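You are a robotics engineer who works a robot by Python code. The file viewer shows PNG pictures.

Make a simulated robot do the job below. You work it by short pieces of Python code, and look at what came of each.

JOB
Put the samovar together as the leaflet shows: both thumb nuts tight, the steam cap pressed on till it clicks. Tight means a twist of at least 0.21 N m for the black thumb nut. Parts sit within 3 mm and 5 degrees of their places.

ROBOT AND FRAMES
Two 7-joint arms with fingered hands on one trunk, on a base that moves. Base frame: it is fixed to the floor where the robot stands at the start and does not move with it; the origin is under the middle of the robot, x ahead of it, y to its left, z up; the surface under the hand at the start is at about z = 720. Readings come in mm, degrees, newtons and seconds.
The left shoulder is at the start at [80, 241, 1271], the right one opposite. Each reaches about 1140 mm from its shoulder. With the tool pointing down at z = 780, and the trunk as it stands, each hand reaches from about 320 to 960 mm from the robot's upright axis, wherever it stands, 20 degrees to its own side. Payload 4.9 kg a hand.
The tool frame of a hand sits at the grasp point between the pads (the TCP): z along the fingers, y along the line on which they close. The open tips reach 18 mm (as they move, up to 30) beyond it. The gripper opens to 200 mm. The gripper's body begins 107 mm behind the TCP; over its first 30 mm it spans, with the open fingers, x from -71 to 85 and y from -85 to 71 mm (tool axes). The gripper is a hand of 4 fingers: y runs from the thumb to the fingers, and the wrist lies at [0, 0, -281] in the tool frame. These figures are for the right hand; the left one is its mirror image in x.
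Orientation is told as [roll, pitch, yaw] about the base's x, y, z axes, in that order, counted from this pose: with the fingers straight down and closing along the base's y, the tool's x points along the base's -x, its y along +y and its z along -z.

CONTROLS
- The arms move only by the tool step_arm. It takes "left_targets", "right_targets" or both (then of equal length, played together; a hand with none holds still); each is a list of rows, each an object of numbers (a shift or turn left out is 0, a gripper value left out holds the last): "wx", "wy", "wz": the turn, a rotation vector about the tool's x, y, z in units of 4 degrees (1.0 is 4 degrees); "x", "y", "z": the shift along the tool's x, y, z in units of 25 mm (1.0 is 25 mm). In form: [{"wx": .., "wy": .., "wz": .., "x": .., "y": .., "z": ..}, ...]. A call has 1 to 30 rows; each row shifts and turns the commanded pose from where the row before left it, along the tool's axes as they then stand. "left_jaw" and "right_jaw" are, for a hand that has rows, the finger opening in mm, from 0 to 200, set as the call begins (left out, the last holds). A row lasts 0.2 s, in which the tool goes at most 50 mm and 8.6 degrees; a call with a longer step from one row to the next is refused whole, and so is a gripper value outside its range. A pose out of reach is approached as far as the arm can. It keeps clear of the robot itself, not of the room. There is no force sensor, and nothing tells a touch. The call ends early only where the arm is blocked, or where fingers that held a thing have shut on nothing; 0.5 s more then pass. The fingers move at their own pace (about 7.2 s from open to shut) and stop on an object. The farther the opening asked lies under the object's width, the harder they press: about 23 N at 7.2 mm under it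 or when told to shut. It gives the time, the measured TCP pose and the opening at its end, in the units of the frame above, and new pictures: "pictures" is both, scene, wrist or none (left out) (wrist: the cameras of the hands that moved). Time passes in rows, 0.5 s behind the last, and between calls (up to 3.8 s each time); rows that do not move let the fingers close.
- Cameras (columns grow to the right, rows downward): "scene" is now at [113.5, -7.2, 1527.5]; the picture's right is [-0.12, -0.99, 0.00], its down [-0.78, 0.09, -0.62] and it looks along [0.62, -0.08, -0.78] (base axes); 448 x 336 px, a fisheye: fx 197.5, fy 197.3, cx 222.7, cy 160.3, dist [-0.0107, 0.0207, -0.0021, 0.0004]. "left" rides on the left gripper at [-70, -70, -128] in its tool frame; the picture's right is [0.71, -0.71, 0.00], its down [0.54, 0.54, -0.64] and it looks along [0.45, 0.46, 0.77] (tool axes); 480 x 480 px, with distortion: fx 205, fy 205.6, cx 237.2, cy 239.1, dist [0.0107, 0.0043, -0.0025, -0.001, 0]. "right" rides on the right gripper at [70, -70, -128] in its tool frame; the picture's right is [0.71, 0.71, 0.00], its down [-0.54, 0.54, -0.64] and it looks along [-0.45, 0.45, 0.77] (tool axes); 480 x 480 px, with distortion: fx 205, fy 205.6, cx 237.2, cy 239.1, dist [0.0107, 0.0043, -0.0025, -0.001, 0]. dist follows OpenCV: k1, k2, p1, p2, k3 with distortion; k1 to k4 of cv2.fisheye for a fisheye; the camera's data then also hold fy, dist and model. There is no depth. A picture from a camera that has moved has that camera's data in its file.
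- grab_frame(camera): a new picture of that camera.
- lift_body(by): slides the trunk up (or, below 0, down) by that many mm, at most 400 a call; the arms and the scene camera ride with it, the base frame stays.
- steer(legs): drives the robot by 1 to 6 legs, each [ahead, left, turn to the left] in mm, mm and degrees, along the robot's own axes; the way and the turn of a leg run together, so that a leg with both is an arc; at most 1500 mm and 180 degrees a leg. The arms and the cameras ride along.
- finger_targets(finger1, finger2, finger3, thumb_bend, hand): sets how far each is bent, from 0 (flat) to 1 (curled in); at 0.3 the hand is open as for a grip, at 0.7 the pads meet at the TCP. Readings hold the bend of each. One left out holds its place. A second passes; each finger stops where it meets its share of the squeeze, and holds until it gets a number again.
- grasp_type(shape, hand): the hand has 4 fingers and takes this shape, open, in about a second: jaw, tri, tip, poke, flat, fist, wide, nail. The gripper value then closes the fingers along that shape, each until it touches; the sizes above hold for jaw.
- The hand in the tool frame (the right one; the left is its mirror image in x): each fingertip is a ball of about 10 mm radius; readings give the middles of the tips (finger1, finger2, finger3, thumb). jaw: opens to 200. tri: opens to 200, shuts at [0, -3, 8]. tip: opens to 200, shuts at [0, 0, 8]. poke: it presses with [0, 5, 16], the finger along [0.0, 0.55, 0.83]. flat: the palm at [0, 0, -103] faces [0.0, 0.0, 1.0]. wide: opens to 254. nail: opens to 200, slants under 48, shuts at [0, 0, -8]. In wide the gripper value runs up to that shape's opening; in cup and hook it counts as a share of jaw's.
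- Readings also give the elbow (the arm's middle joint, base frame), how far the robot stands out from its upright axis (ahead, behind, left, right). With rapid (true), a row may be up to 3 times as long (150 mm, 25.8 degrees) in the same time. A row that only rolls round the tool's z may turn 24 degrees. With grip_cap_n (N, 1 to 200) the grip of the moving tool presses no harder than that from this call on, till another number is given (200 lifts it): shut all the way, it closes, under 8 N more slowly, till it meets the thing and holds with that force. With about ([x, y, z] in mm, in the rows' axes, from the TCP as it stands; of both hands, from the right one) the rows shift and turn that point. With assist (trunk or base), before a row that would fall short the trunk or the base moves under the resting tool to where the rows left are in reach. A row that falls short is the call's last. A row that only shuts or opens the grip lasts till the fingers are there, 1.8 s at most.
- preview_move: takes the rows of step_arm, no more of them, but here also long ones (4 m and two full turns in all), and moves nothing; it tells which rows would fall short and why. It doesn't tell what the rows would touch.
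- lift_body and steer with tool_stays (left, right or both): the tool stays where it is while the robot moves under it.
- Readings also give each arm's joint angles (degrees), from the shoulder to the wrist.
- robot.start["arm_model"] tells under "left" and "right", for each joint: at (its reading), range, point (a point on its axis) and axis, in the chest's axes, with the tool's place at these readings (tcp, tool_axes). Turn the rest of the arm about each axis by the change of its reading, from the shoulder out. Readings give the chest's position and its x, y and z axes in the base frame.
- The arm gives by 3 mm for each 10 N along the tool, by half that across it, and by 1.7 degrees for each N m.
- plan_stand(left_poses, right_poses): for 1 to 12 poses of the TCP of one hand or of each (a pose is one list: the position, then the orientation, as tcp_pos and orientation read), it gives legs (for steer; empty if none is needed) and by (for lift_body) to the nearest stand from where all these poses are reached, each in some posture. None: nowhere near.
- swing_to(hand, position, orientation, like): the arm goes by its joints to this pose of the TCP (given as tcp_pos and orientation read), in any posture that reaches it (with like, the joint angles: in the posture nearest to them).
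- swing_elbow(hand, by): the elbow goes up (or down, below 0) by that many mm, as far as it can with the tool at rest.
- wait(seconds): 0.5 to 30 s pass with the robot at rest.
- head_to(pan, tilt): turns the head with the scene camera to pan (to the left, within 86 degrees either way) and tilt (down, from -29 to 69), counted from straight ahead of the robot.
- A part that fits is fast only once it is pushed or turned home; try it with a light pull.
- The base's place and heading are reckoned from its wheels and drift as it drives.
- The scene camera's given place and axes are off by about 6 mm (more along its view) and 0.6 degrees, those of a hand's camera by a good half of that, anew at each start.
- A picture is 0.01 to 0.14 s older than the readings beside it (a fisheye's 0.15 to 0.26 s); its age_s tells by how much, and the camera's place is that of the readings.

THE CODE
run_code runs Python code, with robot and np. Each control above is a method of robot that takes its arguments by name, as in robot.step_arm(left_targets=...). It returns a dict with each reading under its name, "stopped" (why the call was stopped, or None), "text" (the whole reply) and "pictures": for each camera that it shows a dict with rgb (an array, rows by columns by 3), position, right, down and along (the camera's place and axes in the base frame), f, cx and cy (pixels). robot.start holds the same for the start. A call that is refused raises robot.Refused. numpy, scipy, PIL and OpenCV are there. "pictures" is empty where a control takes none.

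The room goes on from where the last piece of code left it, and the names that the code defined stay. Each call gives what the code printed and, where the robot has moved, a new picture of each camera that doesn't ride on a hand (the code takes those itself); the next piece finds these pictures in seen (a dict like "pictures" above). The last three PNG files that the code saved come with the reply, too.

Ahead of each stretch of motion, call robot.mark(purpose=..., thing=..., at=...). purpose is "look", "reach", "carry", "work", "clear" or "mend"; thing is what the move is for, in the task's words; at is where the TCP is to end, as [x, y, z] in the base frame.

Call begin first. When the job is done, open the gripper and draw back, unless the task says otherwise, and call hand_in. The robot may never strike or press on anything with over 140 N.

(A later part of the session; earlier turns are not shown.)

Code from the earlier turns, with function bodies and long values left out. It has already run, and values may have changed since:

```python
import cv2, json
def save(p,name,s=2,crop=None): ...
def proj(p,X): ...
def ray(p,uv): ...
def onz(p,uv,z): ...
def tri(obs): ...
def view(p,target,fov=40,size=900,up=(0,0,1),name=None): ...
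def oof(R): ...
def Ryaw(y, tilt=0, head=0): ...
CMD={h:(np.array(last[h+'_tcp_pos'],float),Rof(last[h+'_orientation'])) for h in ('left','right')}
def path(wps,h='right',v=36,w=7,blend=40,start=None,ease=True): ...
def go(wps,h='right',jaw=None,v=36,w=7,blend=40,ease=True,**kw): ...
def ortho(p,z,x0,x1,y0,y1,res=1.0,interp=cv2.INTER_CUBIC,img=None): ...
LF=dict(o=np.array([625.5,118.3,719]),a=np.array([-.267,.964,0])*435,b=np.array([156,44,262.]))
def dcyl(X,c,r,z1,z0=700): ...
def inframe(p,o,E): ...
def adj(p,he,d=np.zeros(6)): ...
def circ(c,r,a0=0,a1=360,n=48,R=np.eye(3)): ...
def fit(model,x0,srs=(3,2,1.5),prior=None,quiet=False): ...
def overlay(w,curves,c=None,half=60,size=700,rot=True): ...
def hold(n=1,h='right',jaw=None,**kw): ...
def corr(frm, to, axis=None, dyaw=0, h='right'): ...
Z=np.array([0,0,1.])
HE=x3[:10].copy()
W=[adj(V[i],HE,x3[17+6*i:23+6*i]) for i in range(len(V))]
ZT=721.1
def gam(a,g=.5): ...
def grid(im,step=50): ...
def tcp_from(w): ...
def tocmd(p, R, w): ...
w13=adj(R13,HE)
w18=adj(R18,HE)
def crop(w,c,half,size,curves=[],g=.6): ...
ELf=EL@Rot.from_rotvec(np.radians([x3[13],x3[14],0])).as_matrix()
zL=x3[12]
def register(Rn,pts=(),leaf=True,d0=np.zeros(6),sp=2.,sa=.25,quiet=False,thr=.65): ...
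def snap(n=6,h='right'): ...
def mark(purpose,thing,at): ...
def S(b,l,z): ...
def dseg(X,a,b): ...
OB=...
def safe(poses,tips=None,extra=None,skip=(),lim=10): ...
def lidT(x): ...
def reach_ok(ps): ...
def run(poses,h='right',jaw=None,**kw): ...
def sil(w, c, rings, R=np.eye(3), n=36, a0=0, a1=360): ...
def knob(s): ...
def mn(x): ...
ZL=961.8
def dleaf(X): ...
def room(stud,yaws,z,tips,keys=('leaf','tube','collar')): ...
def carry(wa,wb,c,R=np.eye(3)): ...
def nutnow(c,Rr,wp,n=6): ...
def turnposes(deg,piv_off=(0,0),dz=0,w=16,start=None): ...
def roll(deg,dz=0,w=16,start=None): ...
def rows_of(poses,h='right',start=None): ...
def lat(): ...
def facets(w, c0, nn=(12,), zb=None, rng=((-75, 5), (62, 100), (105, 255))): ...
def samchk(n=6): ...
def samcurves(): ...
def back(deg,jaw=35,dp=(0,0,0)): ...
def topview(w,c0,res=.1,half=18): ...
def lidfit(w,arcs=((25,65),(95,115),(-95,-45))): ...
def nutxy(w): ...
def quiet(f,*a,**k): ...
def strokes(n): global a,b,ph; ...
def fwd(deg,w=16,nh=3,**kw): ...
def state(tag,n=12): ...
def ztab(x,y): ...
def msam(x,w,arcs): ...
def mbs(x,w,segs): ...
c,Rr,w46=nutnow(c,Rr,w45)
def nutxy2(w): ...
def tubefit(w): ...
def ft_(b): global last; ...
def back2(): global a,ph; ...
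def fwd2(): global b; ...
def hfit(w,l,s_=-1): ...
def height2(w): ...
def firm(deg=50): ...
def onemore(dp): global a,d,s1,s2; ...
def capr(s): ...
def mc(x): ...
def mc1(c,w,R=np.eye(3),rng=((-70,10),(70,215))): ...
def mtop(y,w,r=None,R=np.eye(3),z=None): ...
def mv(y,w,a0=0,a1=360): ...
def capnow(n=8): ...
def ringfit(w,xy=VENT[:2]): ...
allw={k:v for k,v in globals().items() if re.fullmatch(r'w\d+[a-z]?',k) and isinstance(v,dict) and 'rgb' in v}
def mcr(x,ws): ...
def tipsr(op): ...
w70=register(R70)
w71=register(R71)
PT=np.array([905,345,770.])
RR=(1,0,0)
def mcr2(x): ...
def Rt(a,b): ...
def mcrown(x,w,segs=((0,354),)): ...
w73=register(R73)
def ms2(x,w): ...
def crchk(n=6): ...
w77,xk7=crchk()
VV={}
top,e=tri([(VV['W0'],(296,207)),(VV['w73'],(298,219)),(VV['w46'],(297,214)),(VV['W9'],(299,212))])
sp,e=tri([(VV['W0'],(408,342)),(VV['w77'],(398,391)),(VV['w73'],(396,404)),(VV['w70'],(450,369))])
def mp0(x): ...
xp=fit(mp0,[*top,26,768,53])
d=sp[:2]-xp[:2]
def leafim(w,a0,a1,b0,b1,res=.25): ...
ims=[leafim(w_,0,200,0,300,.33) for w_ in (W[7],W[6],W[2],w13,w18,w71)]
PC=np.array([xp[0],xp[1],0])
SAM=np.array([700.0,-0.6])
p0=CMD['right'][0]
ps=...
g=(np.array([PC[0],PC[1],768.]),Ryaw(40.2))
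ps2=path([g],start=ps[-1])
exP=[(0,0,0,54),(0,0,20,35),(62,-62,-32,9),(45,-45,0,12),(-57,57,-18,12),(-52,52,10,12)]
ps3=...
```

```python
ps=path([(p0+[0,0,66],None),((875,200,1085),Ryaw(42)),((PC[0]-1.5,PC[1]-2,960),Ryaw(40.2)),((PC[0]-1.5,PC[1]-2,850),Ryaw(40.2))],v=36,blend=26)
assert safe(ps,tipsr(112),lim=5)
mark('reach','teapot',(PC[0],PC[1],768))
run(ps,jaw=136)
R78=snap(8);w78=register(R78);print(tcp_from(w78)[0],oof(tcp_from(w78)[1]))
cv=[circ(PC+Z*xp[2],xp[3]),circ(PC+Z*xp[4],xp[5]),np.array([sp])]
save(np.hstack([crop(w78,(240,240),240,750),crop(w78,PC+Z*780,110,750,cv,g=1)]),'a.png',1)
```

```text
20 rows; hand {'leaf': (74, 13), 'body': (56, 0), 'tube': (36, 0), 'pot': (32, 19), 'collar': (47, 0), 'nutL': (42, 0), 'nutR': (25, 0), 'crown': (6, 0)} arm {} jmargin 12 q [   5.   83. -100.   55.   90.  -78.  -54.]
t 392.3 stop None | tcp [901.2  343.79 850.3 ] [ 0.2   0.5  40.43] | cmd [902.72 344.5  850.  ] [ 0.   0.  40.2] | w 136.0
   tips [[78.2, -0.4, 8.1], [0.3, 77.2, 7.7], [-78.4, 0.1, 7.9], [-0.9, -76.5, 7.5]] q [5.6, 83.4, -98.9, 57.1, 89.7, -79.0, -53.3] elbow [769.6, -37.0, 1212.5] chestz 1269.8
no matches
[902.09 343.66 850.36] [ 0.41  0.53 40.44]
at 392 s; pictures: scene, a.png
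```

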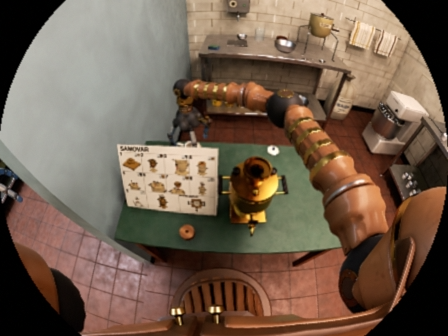

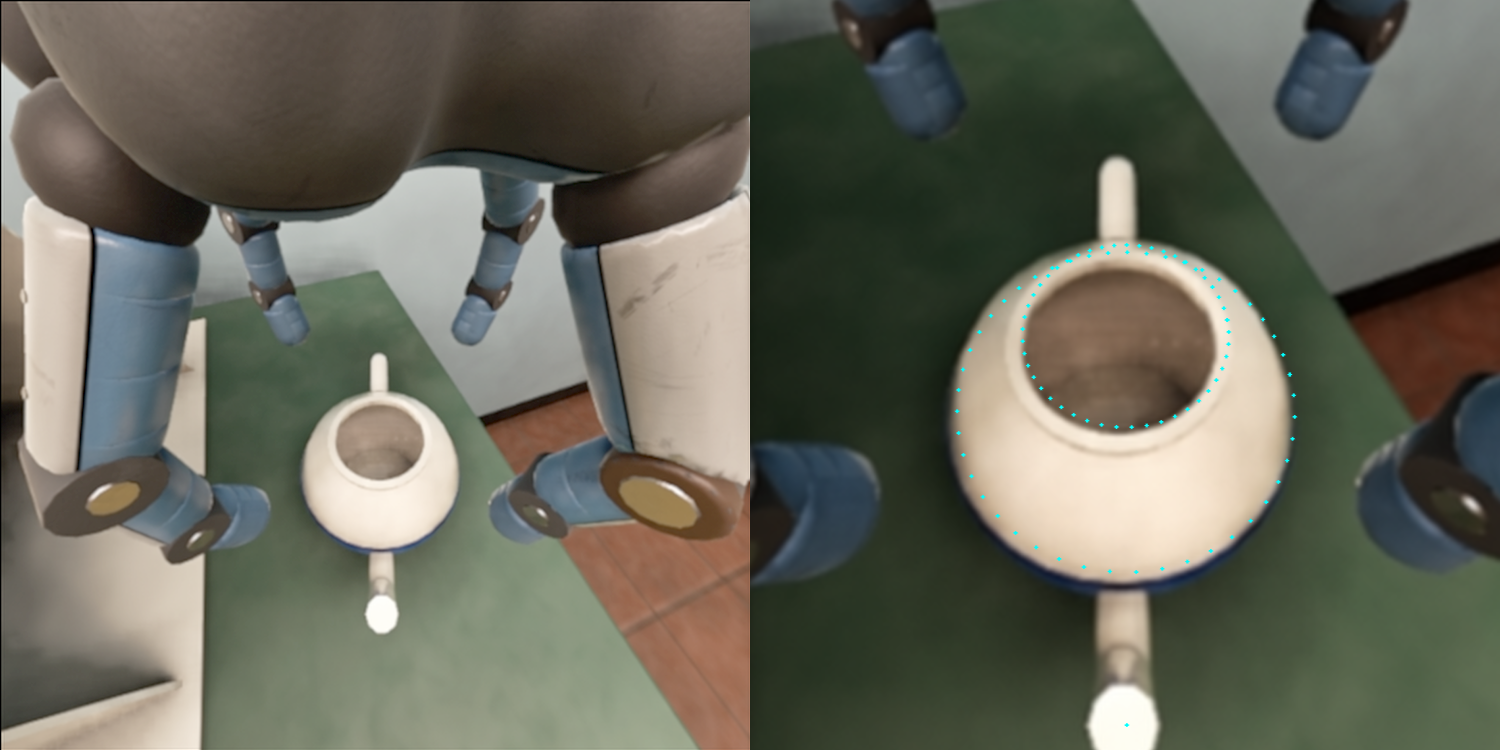

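```python
def mp1(x):
    c=np.array([x[0],x[1],0]);c2=c+[x[6],x[7],0]
    return mp0(x)+[(w78,circ(c2+Z*x[2],x[3],0,354,60),RR,0),(w78,circ(c2+Z*x[4],x[5],185,345,50),RR,0)]
xp1=fit(mp1,[903,343.5,807,27.5,772,53.5,0,0],srs=(4,3,2,1.5),prior=lambda y:y[6:8]*.5)
PCh=np.array([xp1[0]+xp1[6],xp1[1]+xp1[7],0])
prof=[(36,0),(44,14),(51,32),(53.5,44),(53,51),(50,62),(43,75),(33,83),(32,86)]
ims=[]
for w_,c_,h_ in ((w78,PCh,70),(W[0],np.r_[xp1[:2],0],24),(w46,np.r_[xp1[:2],0],28)):
    cv=[circ(c_+Z*xp1[2],xp1[3]),circ(c_+Z*xp1[4],xp1[5]),sil(w_,c_+Z*ZT,prof,n=50)]
    ims.append(crop(w_,c_+Z*770,h_,600,cv,g=.6))
save(np.hstack(ims),'a.png',1)
print(onz(w78,np.array([(480-205*.64,480-320*.64),(480-205*.64,480-740*.64)]),ZT+4))
```

```text
fit [902.59 344.13 809.04  26.6  774.04  52.59  -0.54  -1.13] n 231 mad 0.13
[[706.08 568.32 725.1 ]
 [799.49 220.77 725.1 ]]
at 392 s; pictures: a.png
```

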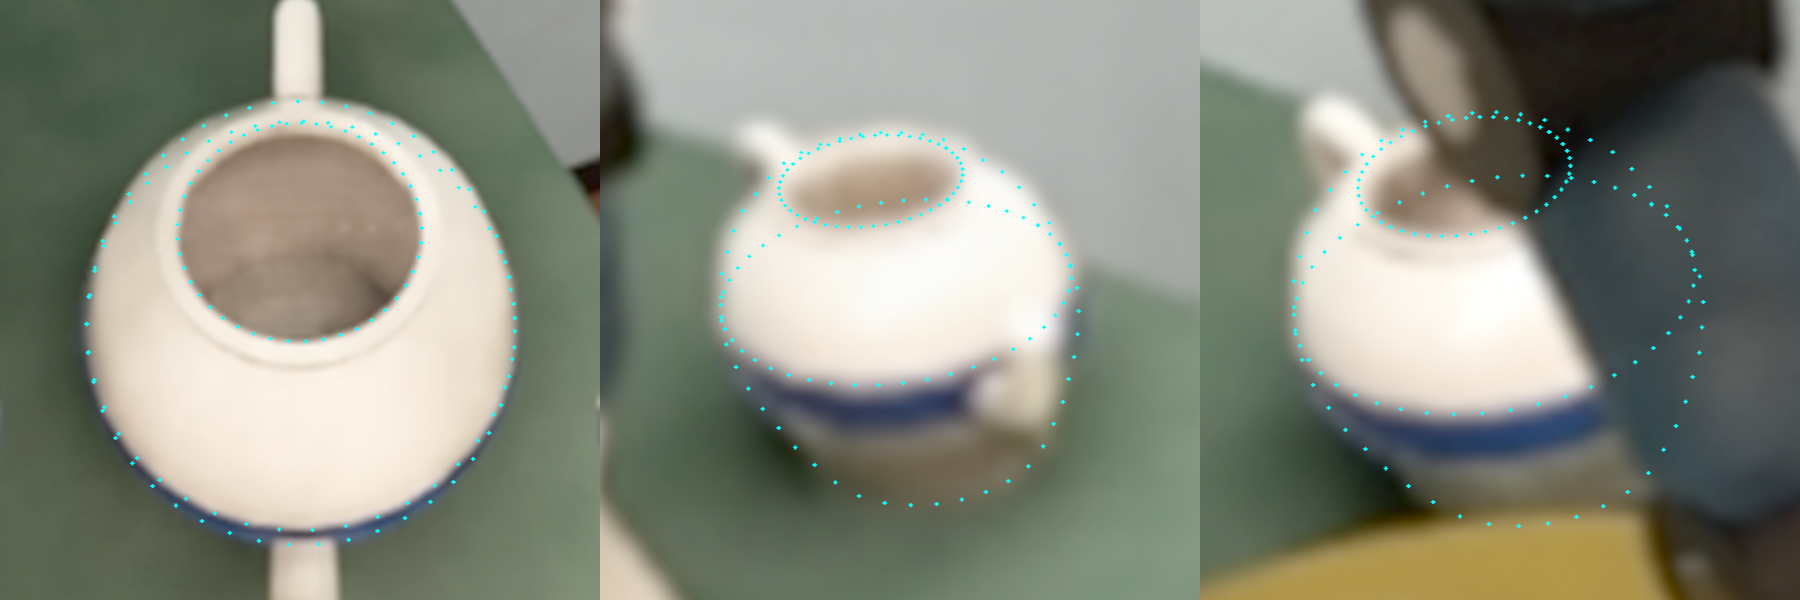

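```python
crop(w78,PC+Z*780,110,750)
a=onz(w78,overlay.inv((1124-750,723)),800);b=onz(w78,overlay.inv((1117.5-750,175)),790);d=a-b;hd=np.degrees(np.arctan2(d[1],d[0]));print(a,b,hd)
p,R=tocmd((PCh[0],PCh[1]-.3,767),Ryaw(hd+135),w78)
ps=path([(p,R)],v=22);assert safe(ps,skip=('pot',),lim=8)
run(ps,jaw=126)
R79=snap(6);w79=adj(R79,HE);print(tcp_from(w79)[0],oof(tcp_from(w79)[1]))
def mp2(x):
    out=[]
    for w_,c in ((w78,np.array([x[0],x[1],0])),(w79,np.array([x[0]+x[6],x[1]+x[7],0]))):
        out+=[(w_,circ(c+Z*x[2],x[3],0,354,60),RR,0),(w_,circ(c+Z*x[4],x[5],190,340,50),RR,0)]
    return out
xp2=fit(mp2,[*PCh[:2],808,26,774,52.6,0,0],srs=(5,3,2,1.5),prior=lambda y:y[6:8]*1)
c_=np.array([xp2[0]+xp2[6],xp2[1]+xp2[7],0])
save(np.hstack([crop(w79,(240,240),240,750),crop(w79,c_+Z*780,140,750,[m[1] for m in mp2(xp2)[2:]],g=1)]),'a.png',1)
```

```text
[896.34 259.56 800.  ] [907.98 421.21 790.  ] -94.11708680378226
6 rows; hand {'table': (26, 5)} arm {'leaf': (73, 5), 'crown': (68, 5)} jmargin 37 q [   2.   78. -101.   50.   87.  -73.  -56.]
t 393.9 stop None | tcp [901.9  343.18 767.1 ] [-0.1   0.   40.53] | cmd [902.68 343.54 766.64] [-0.41 -0.54 40.64] | w 125.0
   tips [[72.0, -0.6, 7.5], [0.4, 71.8, 7.2], [-71.6, 0.0, 7.9], [0.7, -72.0, 8.2]] q [3.2, 77.7, -101.1, 51.5, 86.9, -73.5, -55.3] elbow [757.6, -21.7, 1169.1] chestz 1269.9
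[901.07 342.59 766.58] [ 0.   -0.07 40.46]
fit [902.09 343.75 807.36  26.85 774.36  53.16  -0.82   0.06] n 195 mad 0.13
at 394 s; pictures: scene, a.png
```

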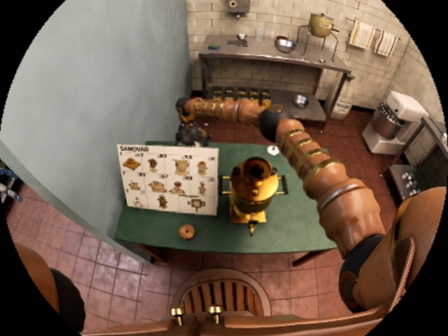

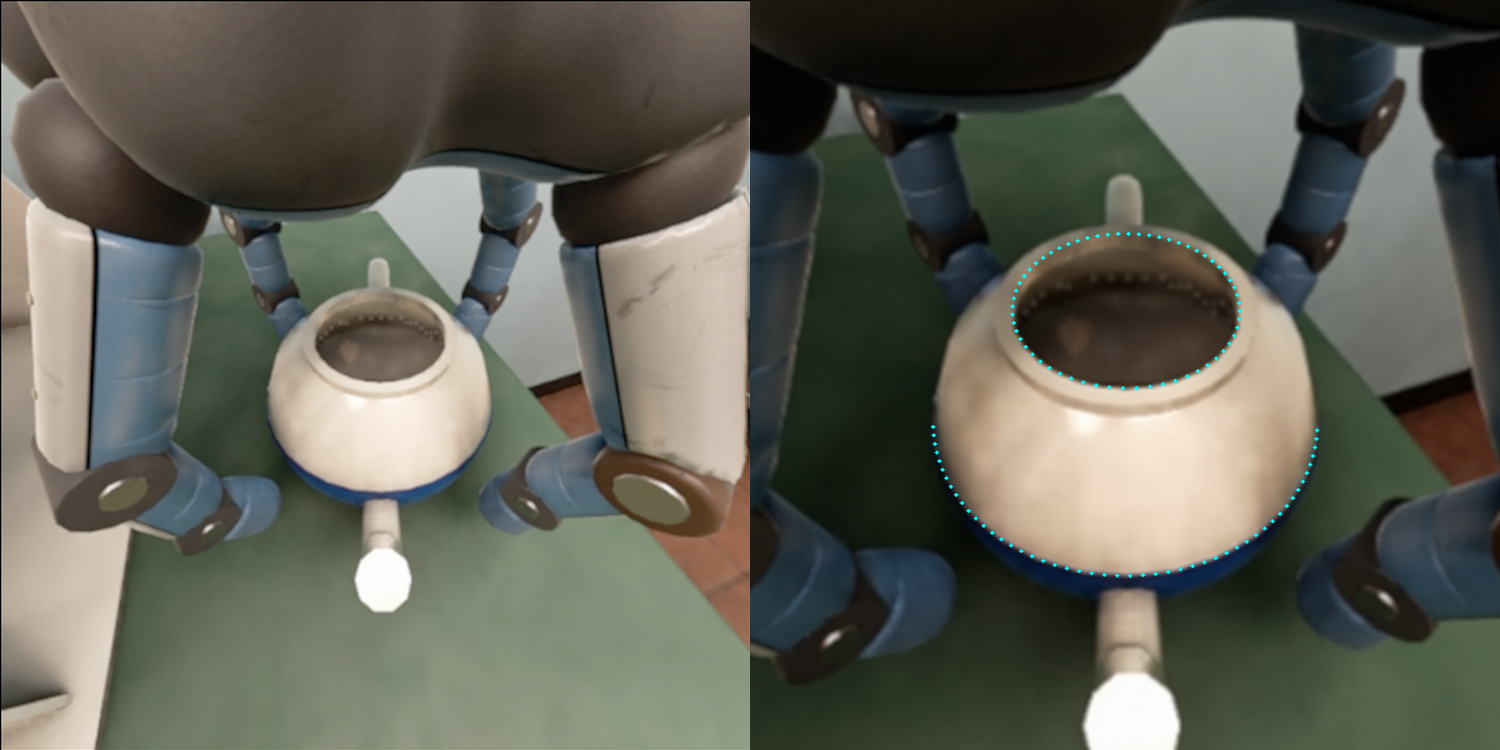

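```python
hold(1,jaw=92,grip_cap_n=26)
R80=snap(6);w80=adj(R80,HE);print(tcp_from(w80)[0],oof(tcp_from(w80)[1]))
HP=807.36-ZT
def mpot(x,w,hd):
    R=Rt(x[3],x[4]);c=x[:3]
    return [(w,circ(c,26.85,0,354,60,R=R),RR,0),(w,circ(c+R@[0,0,-33],53.16,hd-75,hd+75,50,R=R),RR,0)]
xq9=fit(lambda x:mpot(x,w79,hd),[*c_[:2],807.4,0,0]);xq0=fit(lambda x:mpot(x,w80,hd),xq9,srs=(5,3,2,1.5))
mark('carry','teapot',(SAM[0],SAM[1],1061))
p0,R0c=CMD['right']
go([(p0+Z*30,None)],v=15)
R81=snap(6);w81=adj(R81,HE);c81,Q=carry(w80,w81,xq0[:3]);print(c81)
xq1=fit(lambda x:mpot(x,w81,hd),[*c81,0,0],srs=(5,3,2,1.5))
save(np.hstack([crop(w80,(240,240),160,750),crop(w81,(240,240),160,750,[m[1] for m in mpot(xq1,w81,hd)])]),'a.png',1)
```

```text
t 395.8 stop None | tcp [901.9  343.28 767.4 ] [-0.2   0.   40.53] | cmd [902.68 343.54 766.64] [-0.41 -0.54 40.64] | w 97.7
   tips [[58.5, -0.4, 8.7], [-0.7, 58.7, 7.2], [-56.5, 0.2, 6.3], [1.0, -57.7, 8.0]] q [3.2, 77.8, -101.1, 51.6, 86.8, -73.6, -55.2] elbow [756.4, -21.8, 1170.6] chestz 1269.8
[901.03 342.78 766.9 ] [-0.05 -0.06 40.46]
fit [901.26 343.77 807.38   0.19   0.04] n 99 mad 0.13
fit [901.3  344.03 808.41   0.22   0.1 ] n 95 mad 0.13
t 397.4 stop None | tcp [901.41 344.09 797.6 ] [-0.1   0.   40.53] | cmd [902.68 343.54 796.64] [-0.41 -0.54 40.64] | w 97.7
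   tips [[58.5, -0.4, 8.7], [-0.7, 58.7, 7.2], [-56.5, 0.2, 6.3], [1.0, -57.7, 8.0]] q [4.3, 80.2, -101.0, 54.5, 88.1, -75.1, -53.9] elbow [763.7, -29.2, 1187.9] chestz 1269.6
[899.89 343.92 838.07]
fit [899.86 343.91 838.09   0.28  -0.03] n 105 mad 0.12
at 397 s; pictures: scene, a.png
```

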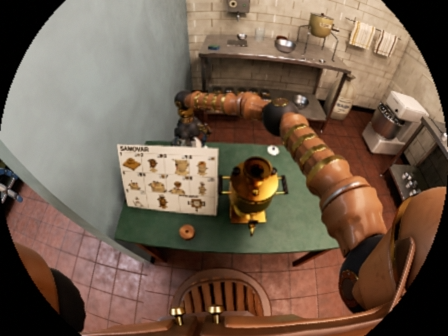

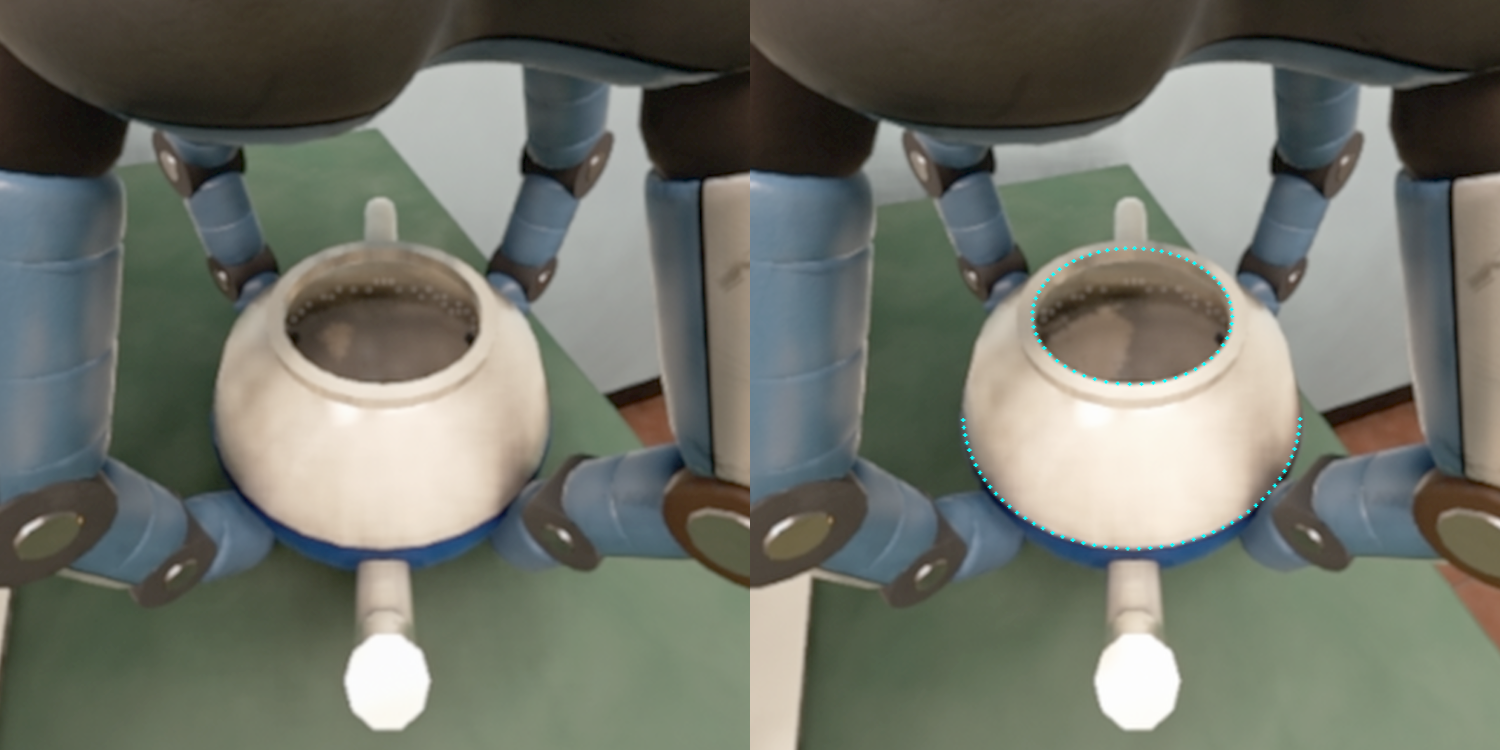

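```python
def potyaw(w,x):
    # spout tip blob and handle end, on their planes in the pot's frame
    R=Rt(x[3],x[4]);wi=inframe(w,x[:3],R);t,T=tcp_from(w);h0=oof(T)[2]-135;u=np.array([np.cos(np.radians(h0)),np.sin(np.radians(h0)),0]);v=np.array([-u[1],u[0],0])
    s=fit(lambda y:[(wi,circ((y[0],y[1],-7.3),y[2],n=30),(1,1,1),0)],[*(u*84)[:2],8],srs=(6,3,2),quiet=True)
    hh=fit(lambda y:[(wi,np.array([-u*k+v*(y[0]+sg_*y[1])+Z*-18 for k in np.linspace(66,79,8)]),(1,1,1),0) for sg_ in (-1,1)],[0,5.5],srs=(3,2),quiet=True)
    a=np.r_[s[:2],0];b=-u*72+v*hh[0];d=R@(a-b);print('spout',s,'handle',hh,'spout only',np.degrees(np.arctan2(a[1],a[0])))
    return np.degrees(np.arctan2(d[1],d[0]))
h81=potyaw(w81,xq1);print(h81)
yaw_end=oof(CMD['right'][1])[2]+(107-360-h81);print(yaw_end)
p0=CMD['right'][0]
ps=path([(p0+[0,0,45],None),((915,190,1000),Ryaw(-15)),((850,60,1112),Ryaw(-75)),((SAM[0]-1,SAM[1]-1,1108),Ryaw(yaw_end)),((SAM[0]-1,SAM[1]-1,1084),Ryaw(yaw_end))],v=32,w=7.5,blend=45)
assert safe(ps,extra=[(0,0,0,46),(0,0,12,34)]+exP[2:]+[(30*np.cos(a),30*np.sin(a),39,6) for a in np.arange(8)*np.pi/4],skip=('pot','table'),lim=6)
run(ps)
R82=snap(8);w82=register(R82);print(tcp_from(w82)[0],oof(tcp_from(w82)[1]))
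c82,Q=carry(w81,w82,xq1[:3]);print(c82)
xq2=fit(lambda x:mpot(x,w82,107),[*c82,0,0],srs=(5,3,2,1.5));print(potyaw(w82,xq2))
cv=[circ([*SAM,ZL],83.1,n=90),circ([*SAM,1028.5],46.5)]
save(np.hstack([crop(w82,(240,240),240,750),crop(w82,[*SAM,1000],130,750,cv)]),'a.png',1)
```

```text
spout [ -5.92 -84.35   6.93] handle [-0.47  6.18] spout only -94.01725549375537
-94.06779320638522
-118.2886604003037
25 rows; hand {'leaf': (61, 6), 'body': (76, 24), 'tube': (30, 24), 'collar': (54, 24), 'nutL': (52, 24), 'nutR': (51, 24), 'crown': (9, 24)} arm {} jmargin 10 q [ 56. 114. -87. 134. 109. -76. 130.]
t 402.9 stop None | tcp [ 699.63   -1.36 1086.6 ] [  -0.4    -0.5  -118.27] | cmd [ 699.    -1.6 1084. ] [   0.      0.   -118.29] | w 97.7
   tips [[57.6, 0.2, 6.9], [0.4, 58.4, 8.0], [-57.5, -0.3, 8.3], [-0.5, -57.2, 7.0]] q [55.3, 106.8, -83.0, 133.8, 107.4, -83.4, 131.8] elbow [758.7, -402.0, 1405.7] chestz 1270.3
reg table 17 leaf 0 d [ 0.18  0.45 -0.55  0.04 -0.07  0.04] sd [1.46 1.4  0.77 0.16 0.14 0.06] mad 0.21 []
[ 701.88    0.87 1086.88] [  -0.34   -0.54 -118.12]
[ 702.45   -0.17 1128.4 ]
fit [ 702.65   -0.39 1128.26   -0.34    0.42] n 108 mad 0.12
spout [-25.17  80.89   6.85] handle [-0.48  6.38] spout only 107.28090777118751
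107.27124068920726
at 403 s; pictures: scene, a.png
```

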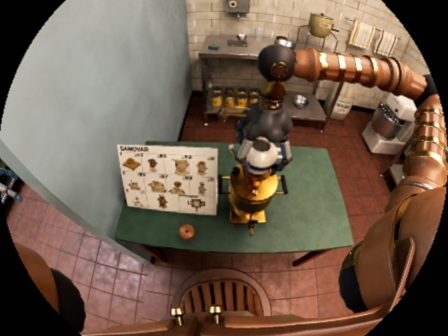

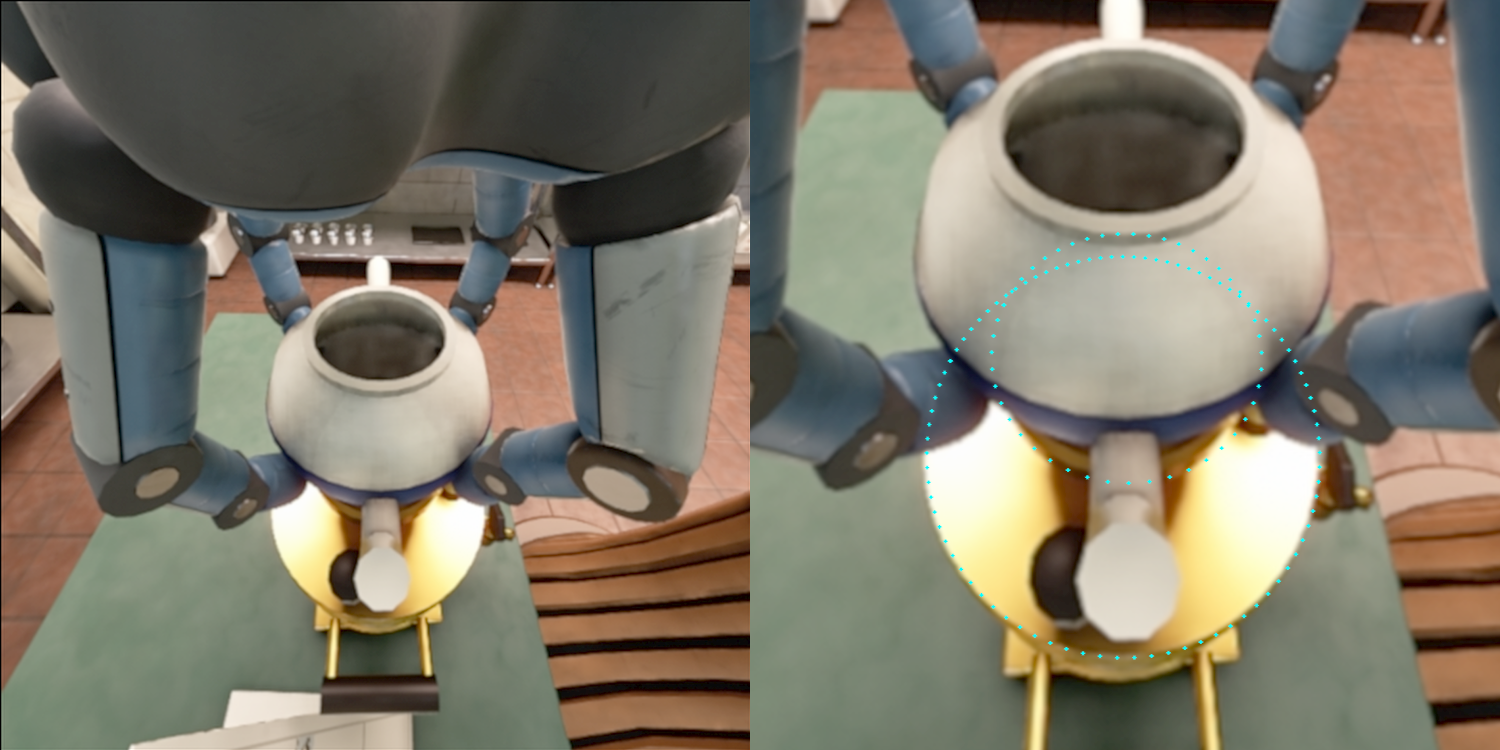

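```python
def ms3(x,w): return [(w,circ((x[0],x[1],ZL-.3),x[2],a_,b_,20),(1,0,0),0) for a_,b_ in ((22,88),(126,192))]
xs2=fit(lambda x:ms3(x,w82),[*SAM,83.1],srs=(4,2,1.5))
xr2=fit(lambda x:[(w82,circ((x[0],x[1],1028.5),46.5,a_,b_,12),(1,1,0),0) for a_,b_ in ((62,88),(126,150))],xs2[:2])
y,m=hfit(w82,xs2[:2],1);print(y)
cb2=xq2[:3]+Rt(xq2[3],xq2[4])@[0,0,-HP];print(cb2)
cv=[c[1] for c in ms3(xs2,w82)]+[c[1] for c in m(y)]
save(np.hstack([crop(w82,[*SAM,900],110,750,cv),crop(w82,S(0,40,1028),50,750,[circ((*xs2[:2],1028.5),46.5),circ((*xs2[:2],1028.5),41.5)])]),'a.png',1)
```

```text
fit [701.24  -1.06  83.55] n 35 mad 0.12
fit [700.77  -0.34] n 13 mad 0.41
[ 17.67 118.12   8.46  29.73]
[ 702.03   -0.9  1042.  ]
at 403 s; pictures: a.png
```

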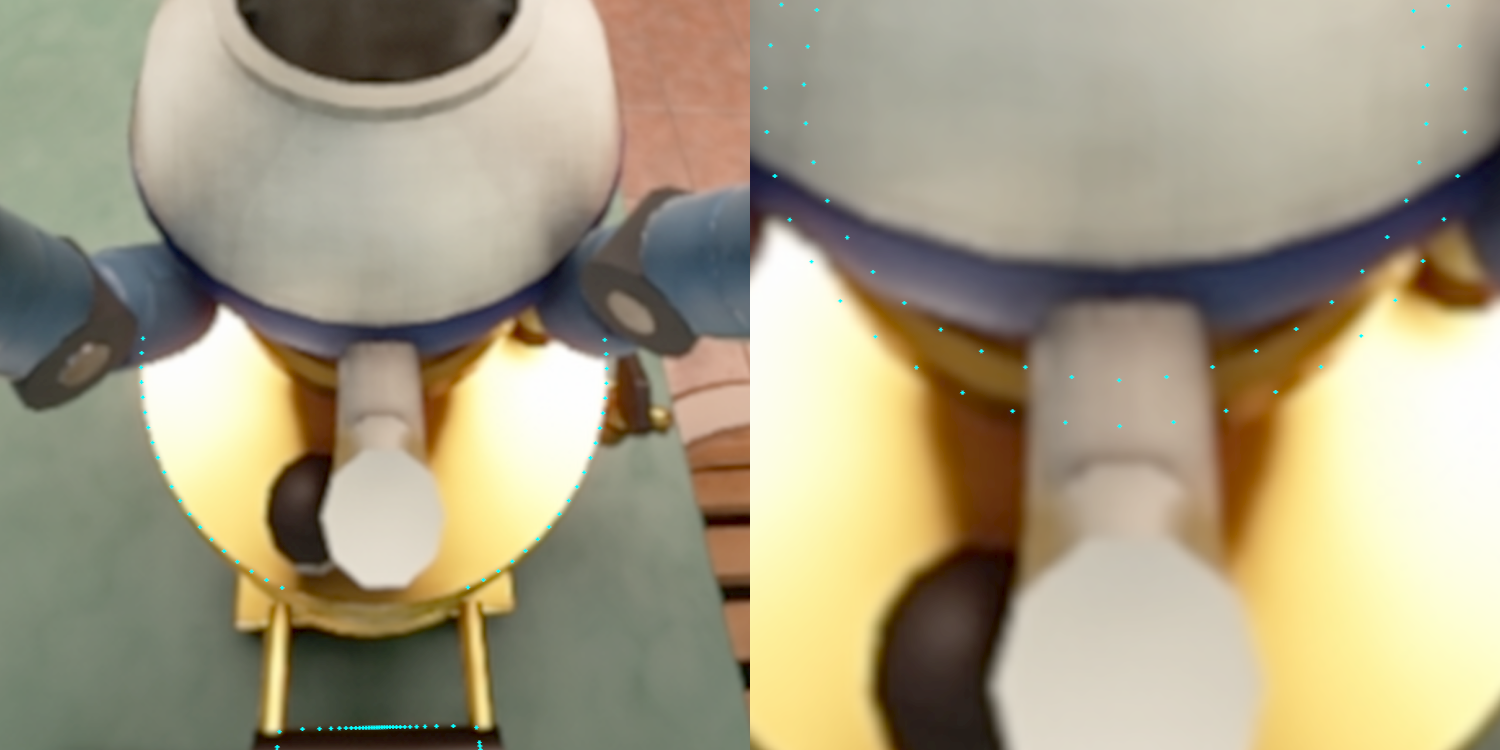

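```python
p,R=corr(cb2,(701.0,-0.7,1034),axis=Rt(xq2[3],xq2[4])[:,2])
go([(p,R),(p-Z*16,R)],v=8,blend=3)
def potchk(n=6,prev=None):
    R_=snap(n);w=register(R_,quiet=True);t,T=tcp_from(w);print('tcp',t,oof(T))
    c,Q=carry(w82,w,xq2[:3]) if prev is None else (prev[:3],None)
    x=fit(lambda x:mpot(x,w,107),[*c,0,0],srs=(4,3,2,1.5));b=x[:3]+Rt(x[3],x[4])@[0,0,-HP];print('expected',c,'bottom',b,'yaw',potyaw(w,x))
    xs=fit(lambda x:ms3(x,w),[*SAM,83.1],srs=(4,2,1.5))
    save(np.hstack([crop(w,(240,240),240,750),crop(w,[*SAM,1020],130,750,[m[1] for m in ms3(xs,w)])]),'a.png',1)
    return w,x,b,xs
w83,xq3,b3,xs3=potchk()
```

```text
t 404.1 stop None | tcp [ 698.95    0.24 1062.5 ] [  -0.1     0.1  -118.17] | cmd [ 697.67   -1.65 1059.97] [   0.2     0.5  -118.29] | w 97.7
   tips [[57.6, 0.2, 6.9], [0.4, 58.4, 8.0], [-57.5, -0.3, 8.3], [-0.5, -57.2, 7.0]] q [55.1, 105.1, -85.8, 135.0, 103.6, -81.9, 132.9] elbow [766.9, -399.9, 1392.8] chestz 1270.3
tcp [ 700.41    0.92 1062.72] [  -0.11    0.35 -118.22]
fit [ 700.73   -0.82 1104.1     0.32   -0.21] n 108 mad 0.12
spout [-25.04  80.93   6.86] handle [-0.48  6.3 ] spout only 107.19313878842792
expected [ 700.73   -0.83 1104.09] bottom [ 701.05   -0.34 1017.84] yaw 107.18022094659791
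fit [700.27  -1.01  83.5 ] n 35 mad 0.12
at 404 s; pictures: scene, a.png
```

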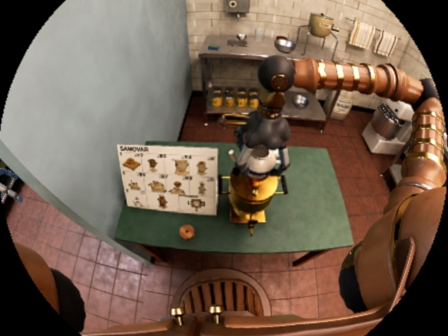

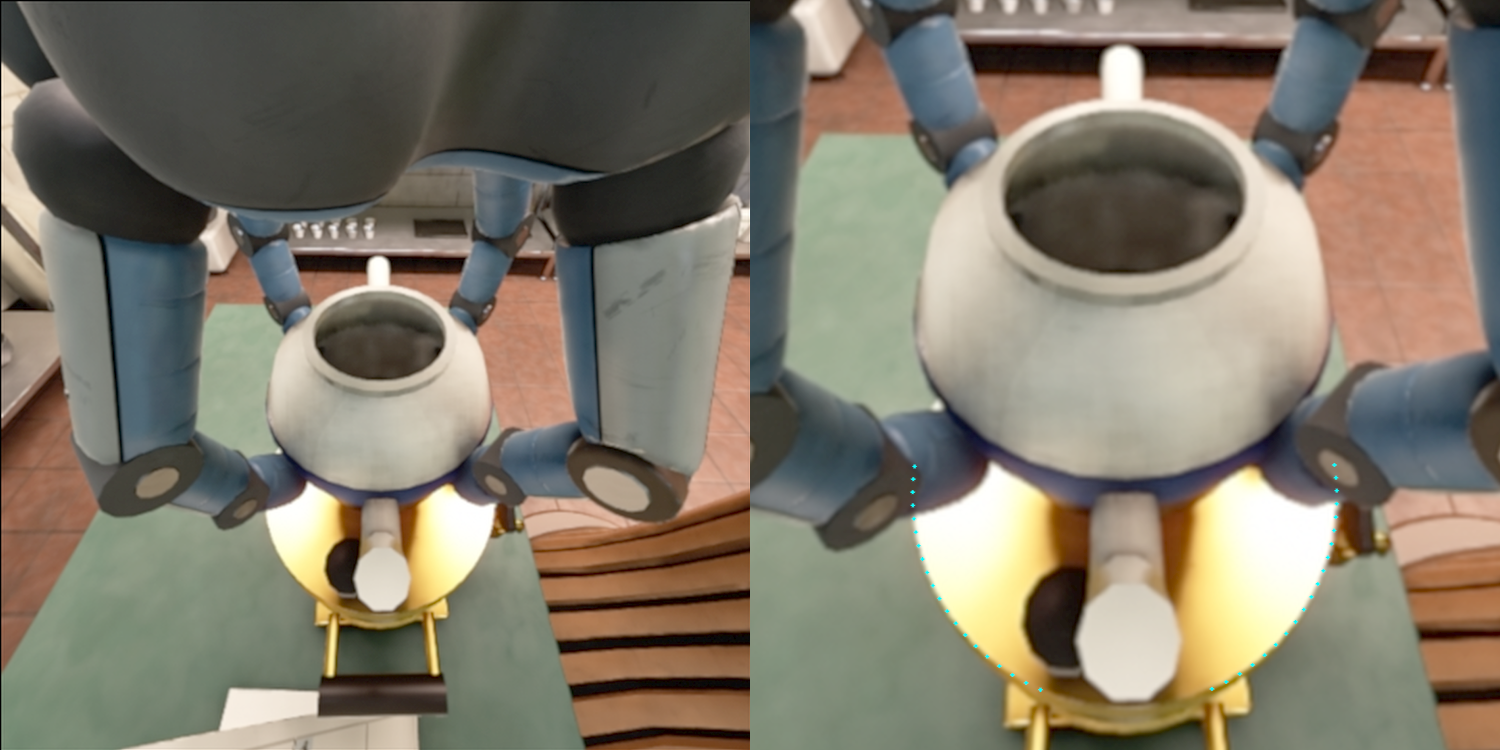

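```python
p,R=CMD['right'];p=p+[-0.6,-0.3,0]
run([(p-Z*1.5,R),(p-Z*3.5,R),(p-Z*5.3,R)])
w84,xq4,b4,xs4=potchk()
```

```text
t 404.9 stop None | tcp [ 699.44   -0.36 1059.2 ] [  -0.1     0.   -118.17] | cmd [ 697.07   -1.95 1054.67] [   0.2     0.5  -118.29] | w 97.7
   tips [[57.6, 0.2, 6.9], [-0.8, 57.4, 7.2], [-56.6, 0.2, 7.1], [-0.5, -57.2, 7.0]] q [55.0, 104.9, -86.3, 135.1, 103.0, -81.7, 133.0] elbow [767.0, -403.4, 1389.7] chestz 1270.1
tcp [ 700.28    1.14 1059.28] [  -0.01    0.26 -118.18]
fit [ 700.79   -0.43 1100.93    0.07   -0.15] n 108 mad 0.11
spout [-25.15  80.92   6.86] handle [-0.5   6.26] spout only 107.26288439538288
expected [ 700.58   -0.52 1100.66] bottom [ 701.01   -0.33 1014.67] yaw 107.241391917125
fit [700.4   -0.96  83.6 ] n 33 mad 0.1
at 405 s; pictures: scene, a.png
```

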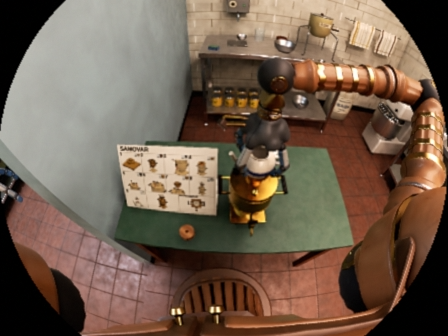

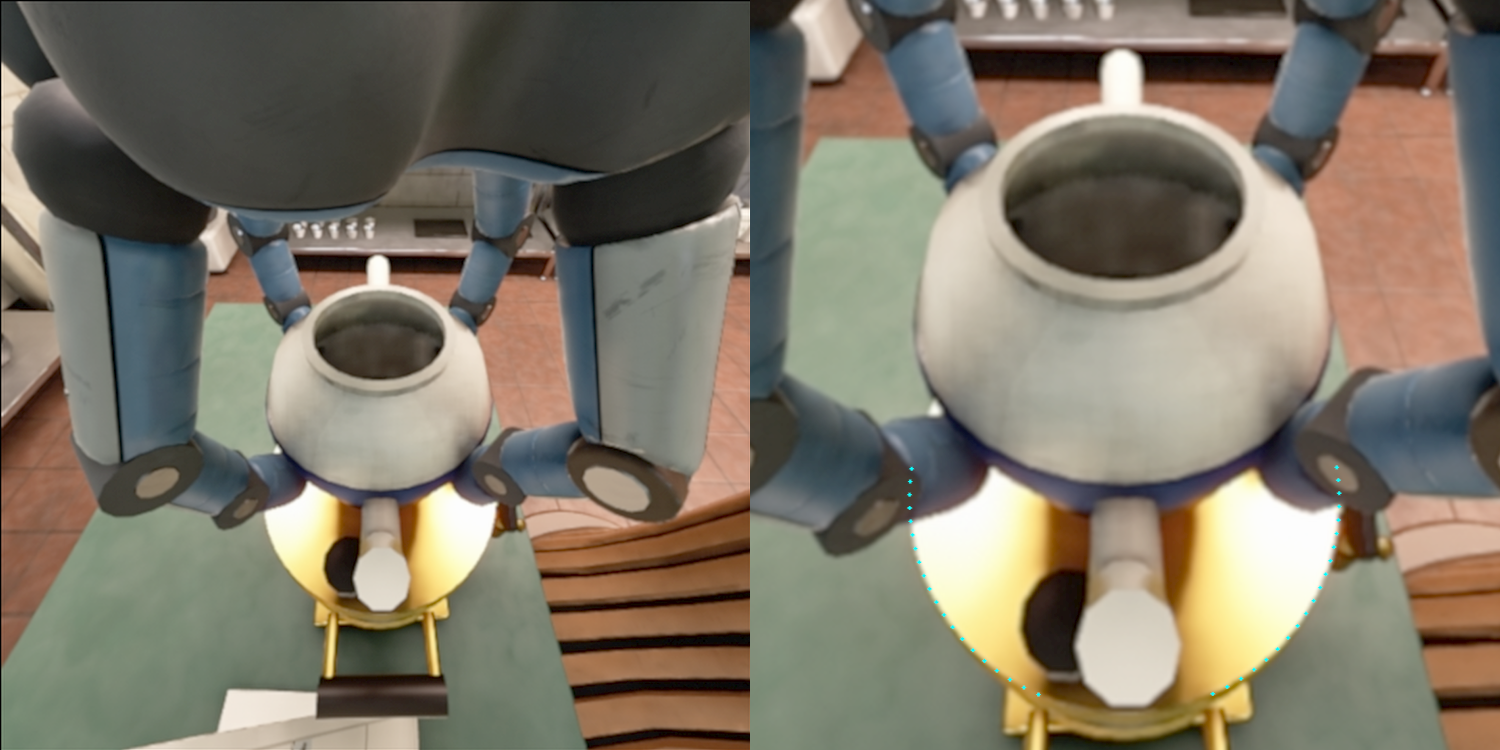

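```python
mark('clear','teapot',CMD['right'][0]+Z*85)
hold(1,jaw=130,grip_cap_n=200)
w85,xq5,b5,xs5=potchk(prev=xq4)
for k in range(71,86):
    allw['w%d'%k]=globals()['w%d'%k]
PL=np.array([1078,-56,735.]);L_=[]
for k,w_ in allw.items():
    d=PL-w_['position'];uv=proj(w_,PL)[0]
    if d@w_['along']/np.linalg.norm(d)>.55 and (uv>10).all() and (uv<470).all(): L_.append((np.linalg.norm(d),k))
L_.sort();ims=[]
for a,k in L_[:40]:
    im=gam(view(allw[k],PL,np.degrees(110/a),230)['rgb'],.9).copy();cv2.putText(im,k+' %d'%a,(5,20),0,.6,(255,255,0),2);ims.append(im)
while len(ims)%8: ims.append(ims[0]*0)
save(np.vstack([np.hstack(ims[i:i+8]) for i in range(0,len(ims),8)]),'b.png',1)
save(np.hstack([leafim(w_,0,110,290,440,.25) for w_ in (W[2],w18,w71)]),'c.png',1)
```

```text
t 406.3 stop None | tcp [ 699.25   -0.16 1056.6 ] [  -0.1     0.1  -118.17] | cmd [ 697.07   -1.95 1054.67] [   0.2     0.5  -118.29] | w 127.9
   tips [[73.5, -0.1, 8.0], [0.0, 75.2, 7.8], [-74.0, -0.4, 7.8], [-0.5, -74.7, 8.2]] q [55.1, 104.7, -86.6, 135.3, 102.6, -81.6, 133.1] elbow [764.6, -403.0, 1388.7] chestz 1269.9
tcp [ 700.66    0.68 1056.21] [  -0.03    0.29 -118.22]
fit [ 701.06   -0.27 1100.95   -0.02   -0.09] n 108 mad 0.13
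spout [-25.07  80.91   6.82] handle [-0.52  6.27] spout only 107.21604906726392
expected [ 700.79   -0.43 1100.93] bottom [ 701.2    -0.3  1014.69] yaw 107.20661150302831
fit [700.46  -0.56  83.36] n 30 mad 0.14
at 406 s; pictures: scene, a.png, b.png, c.png
```

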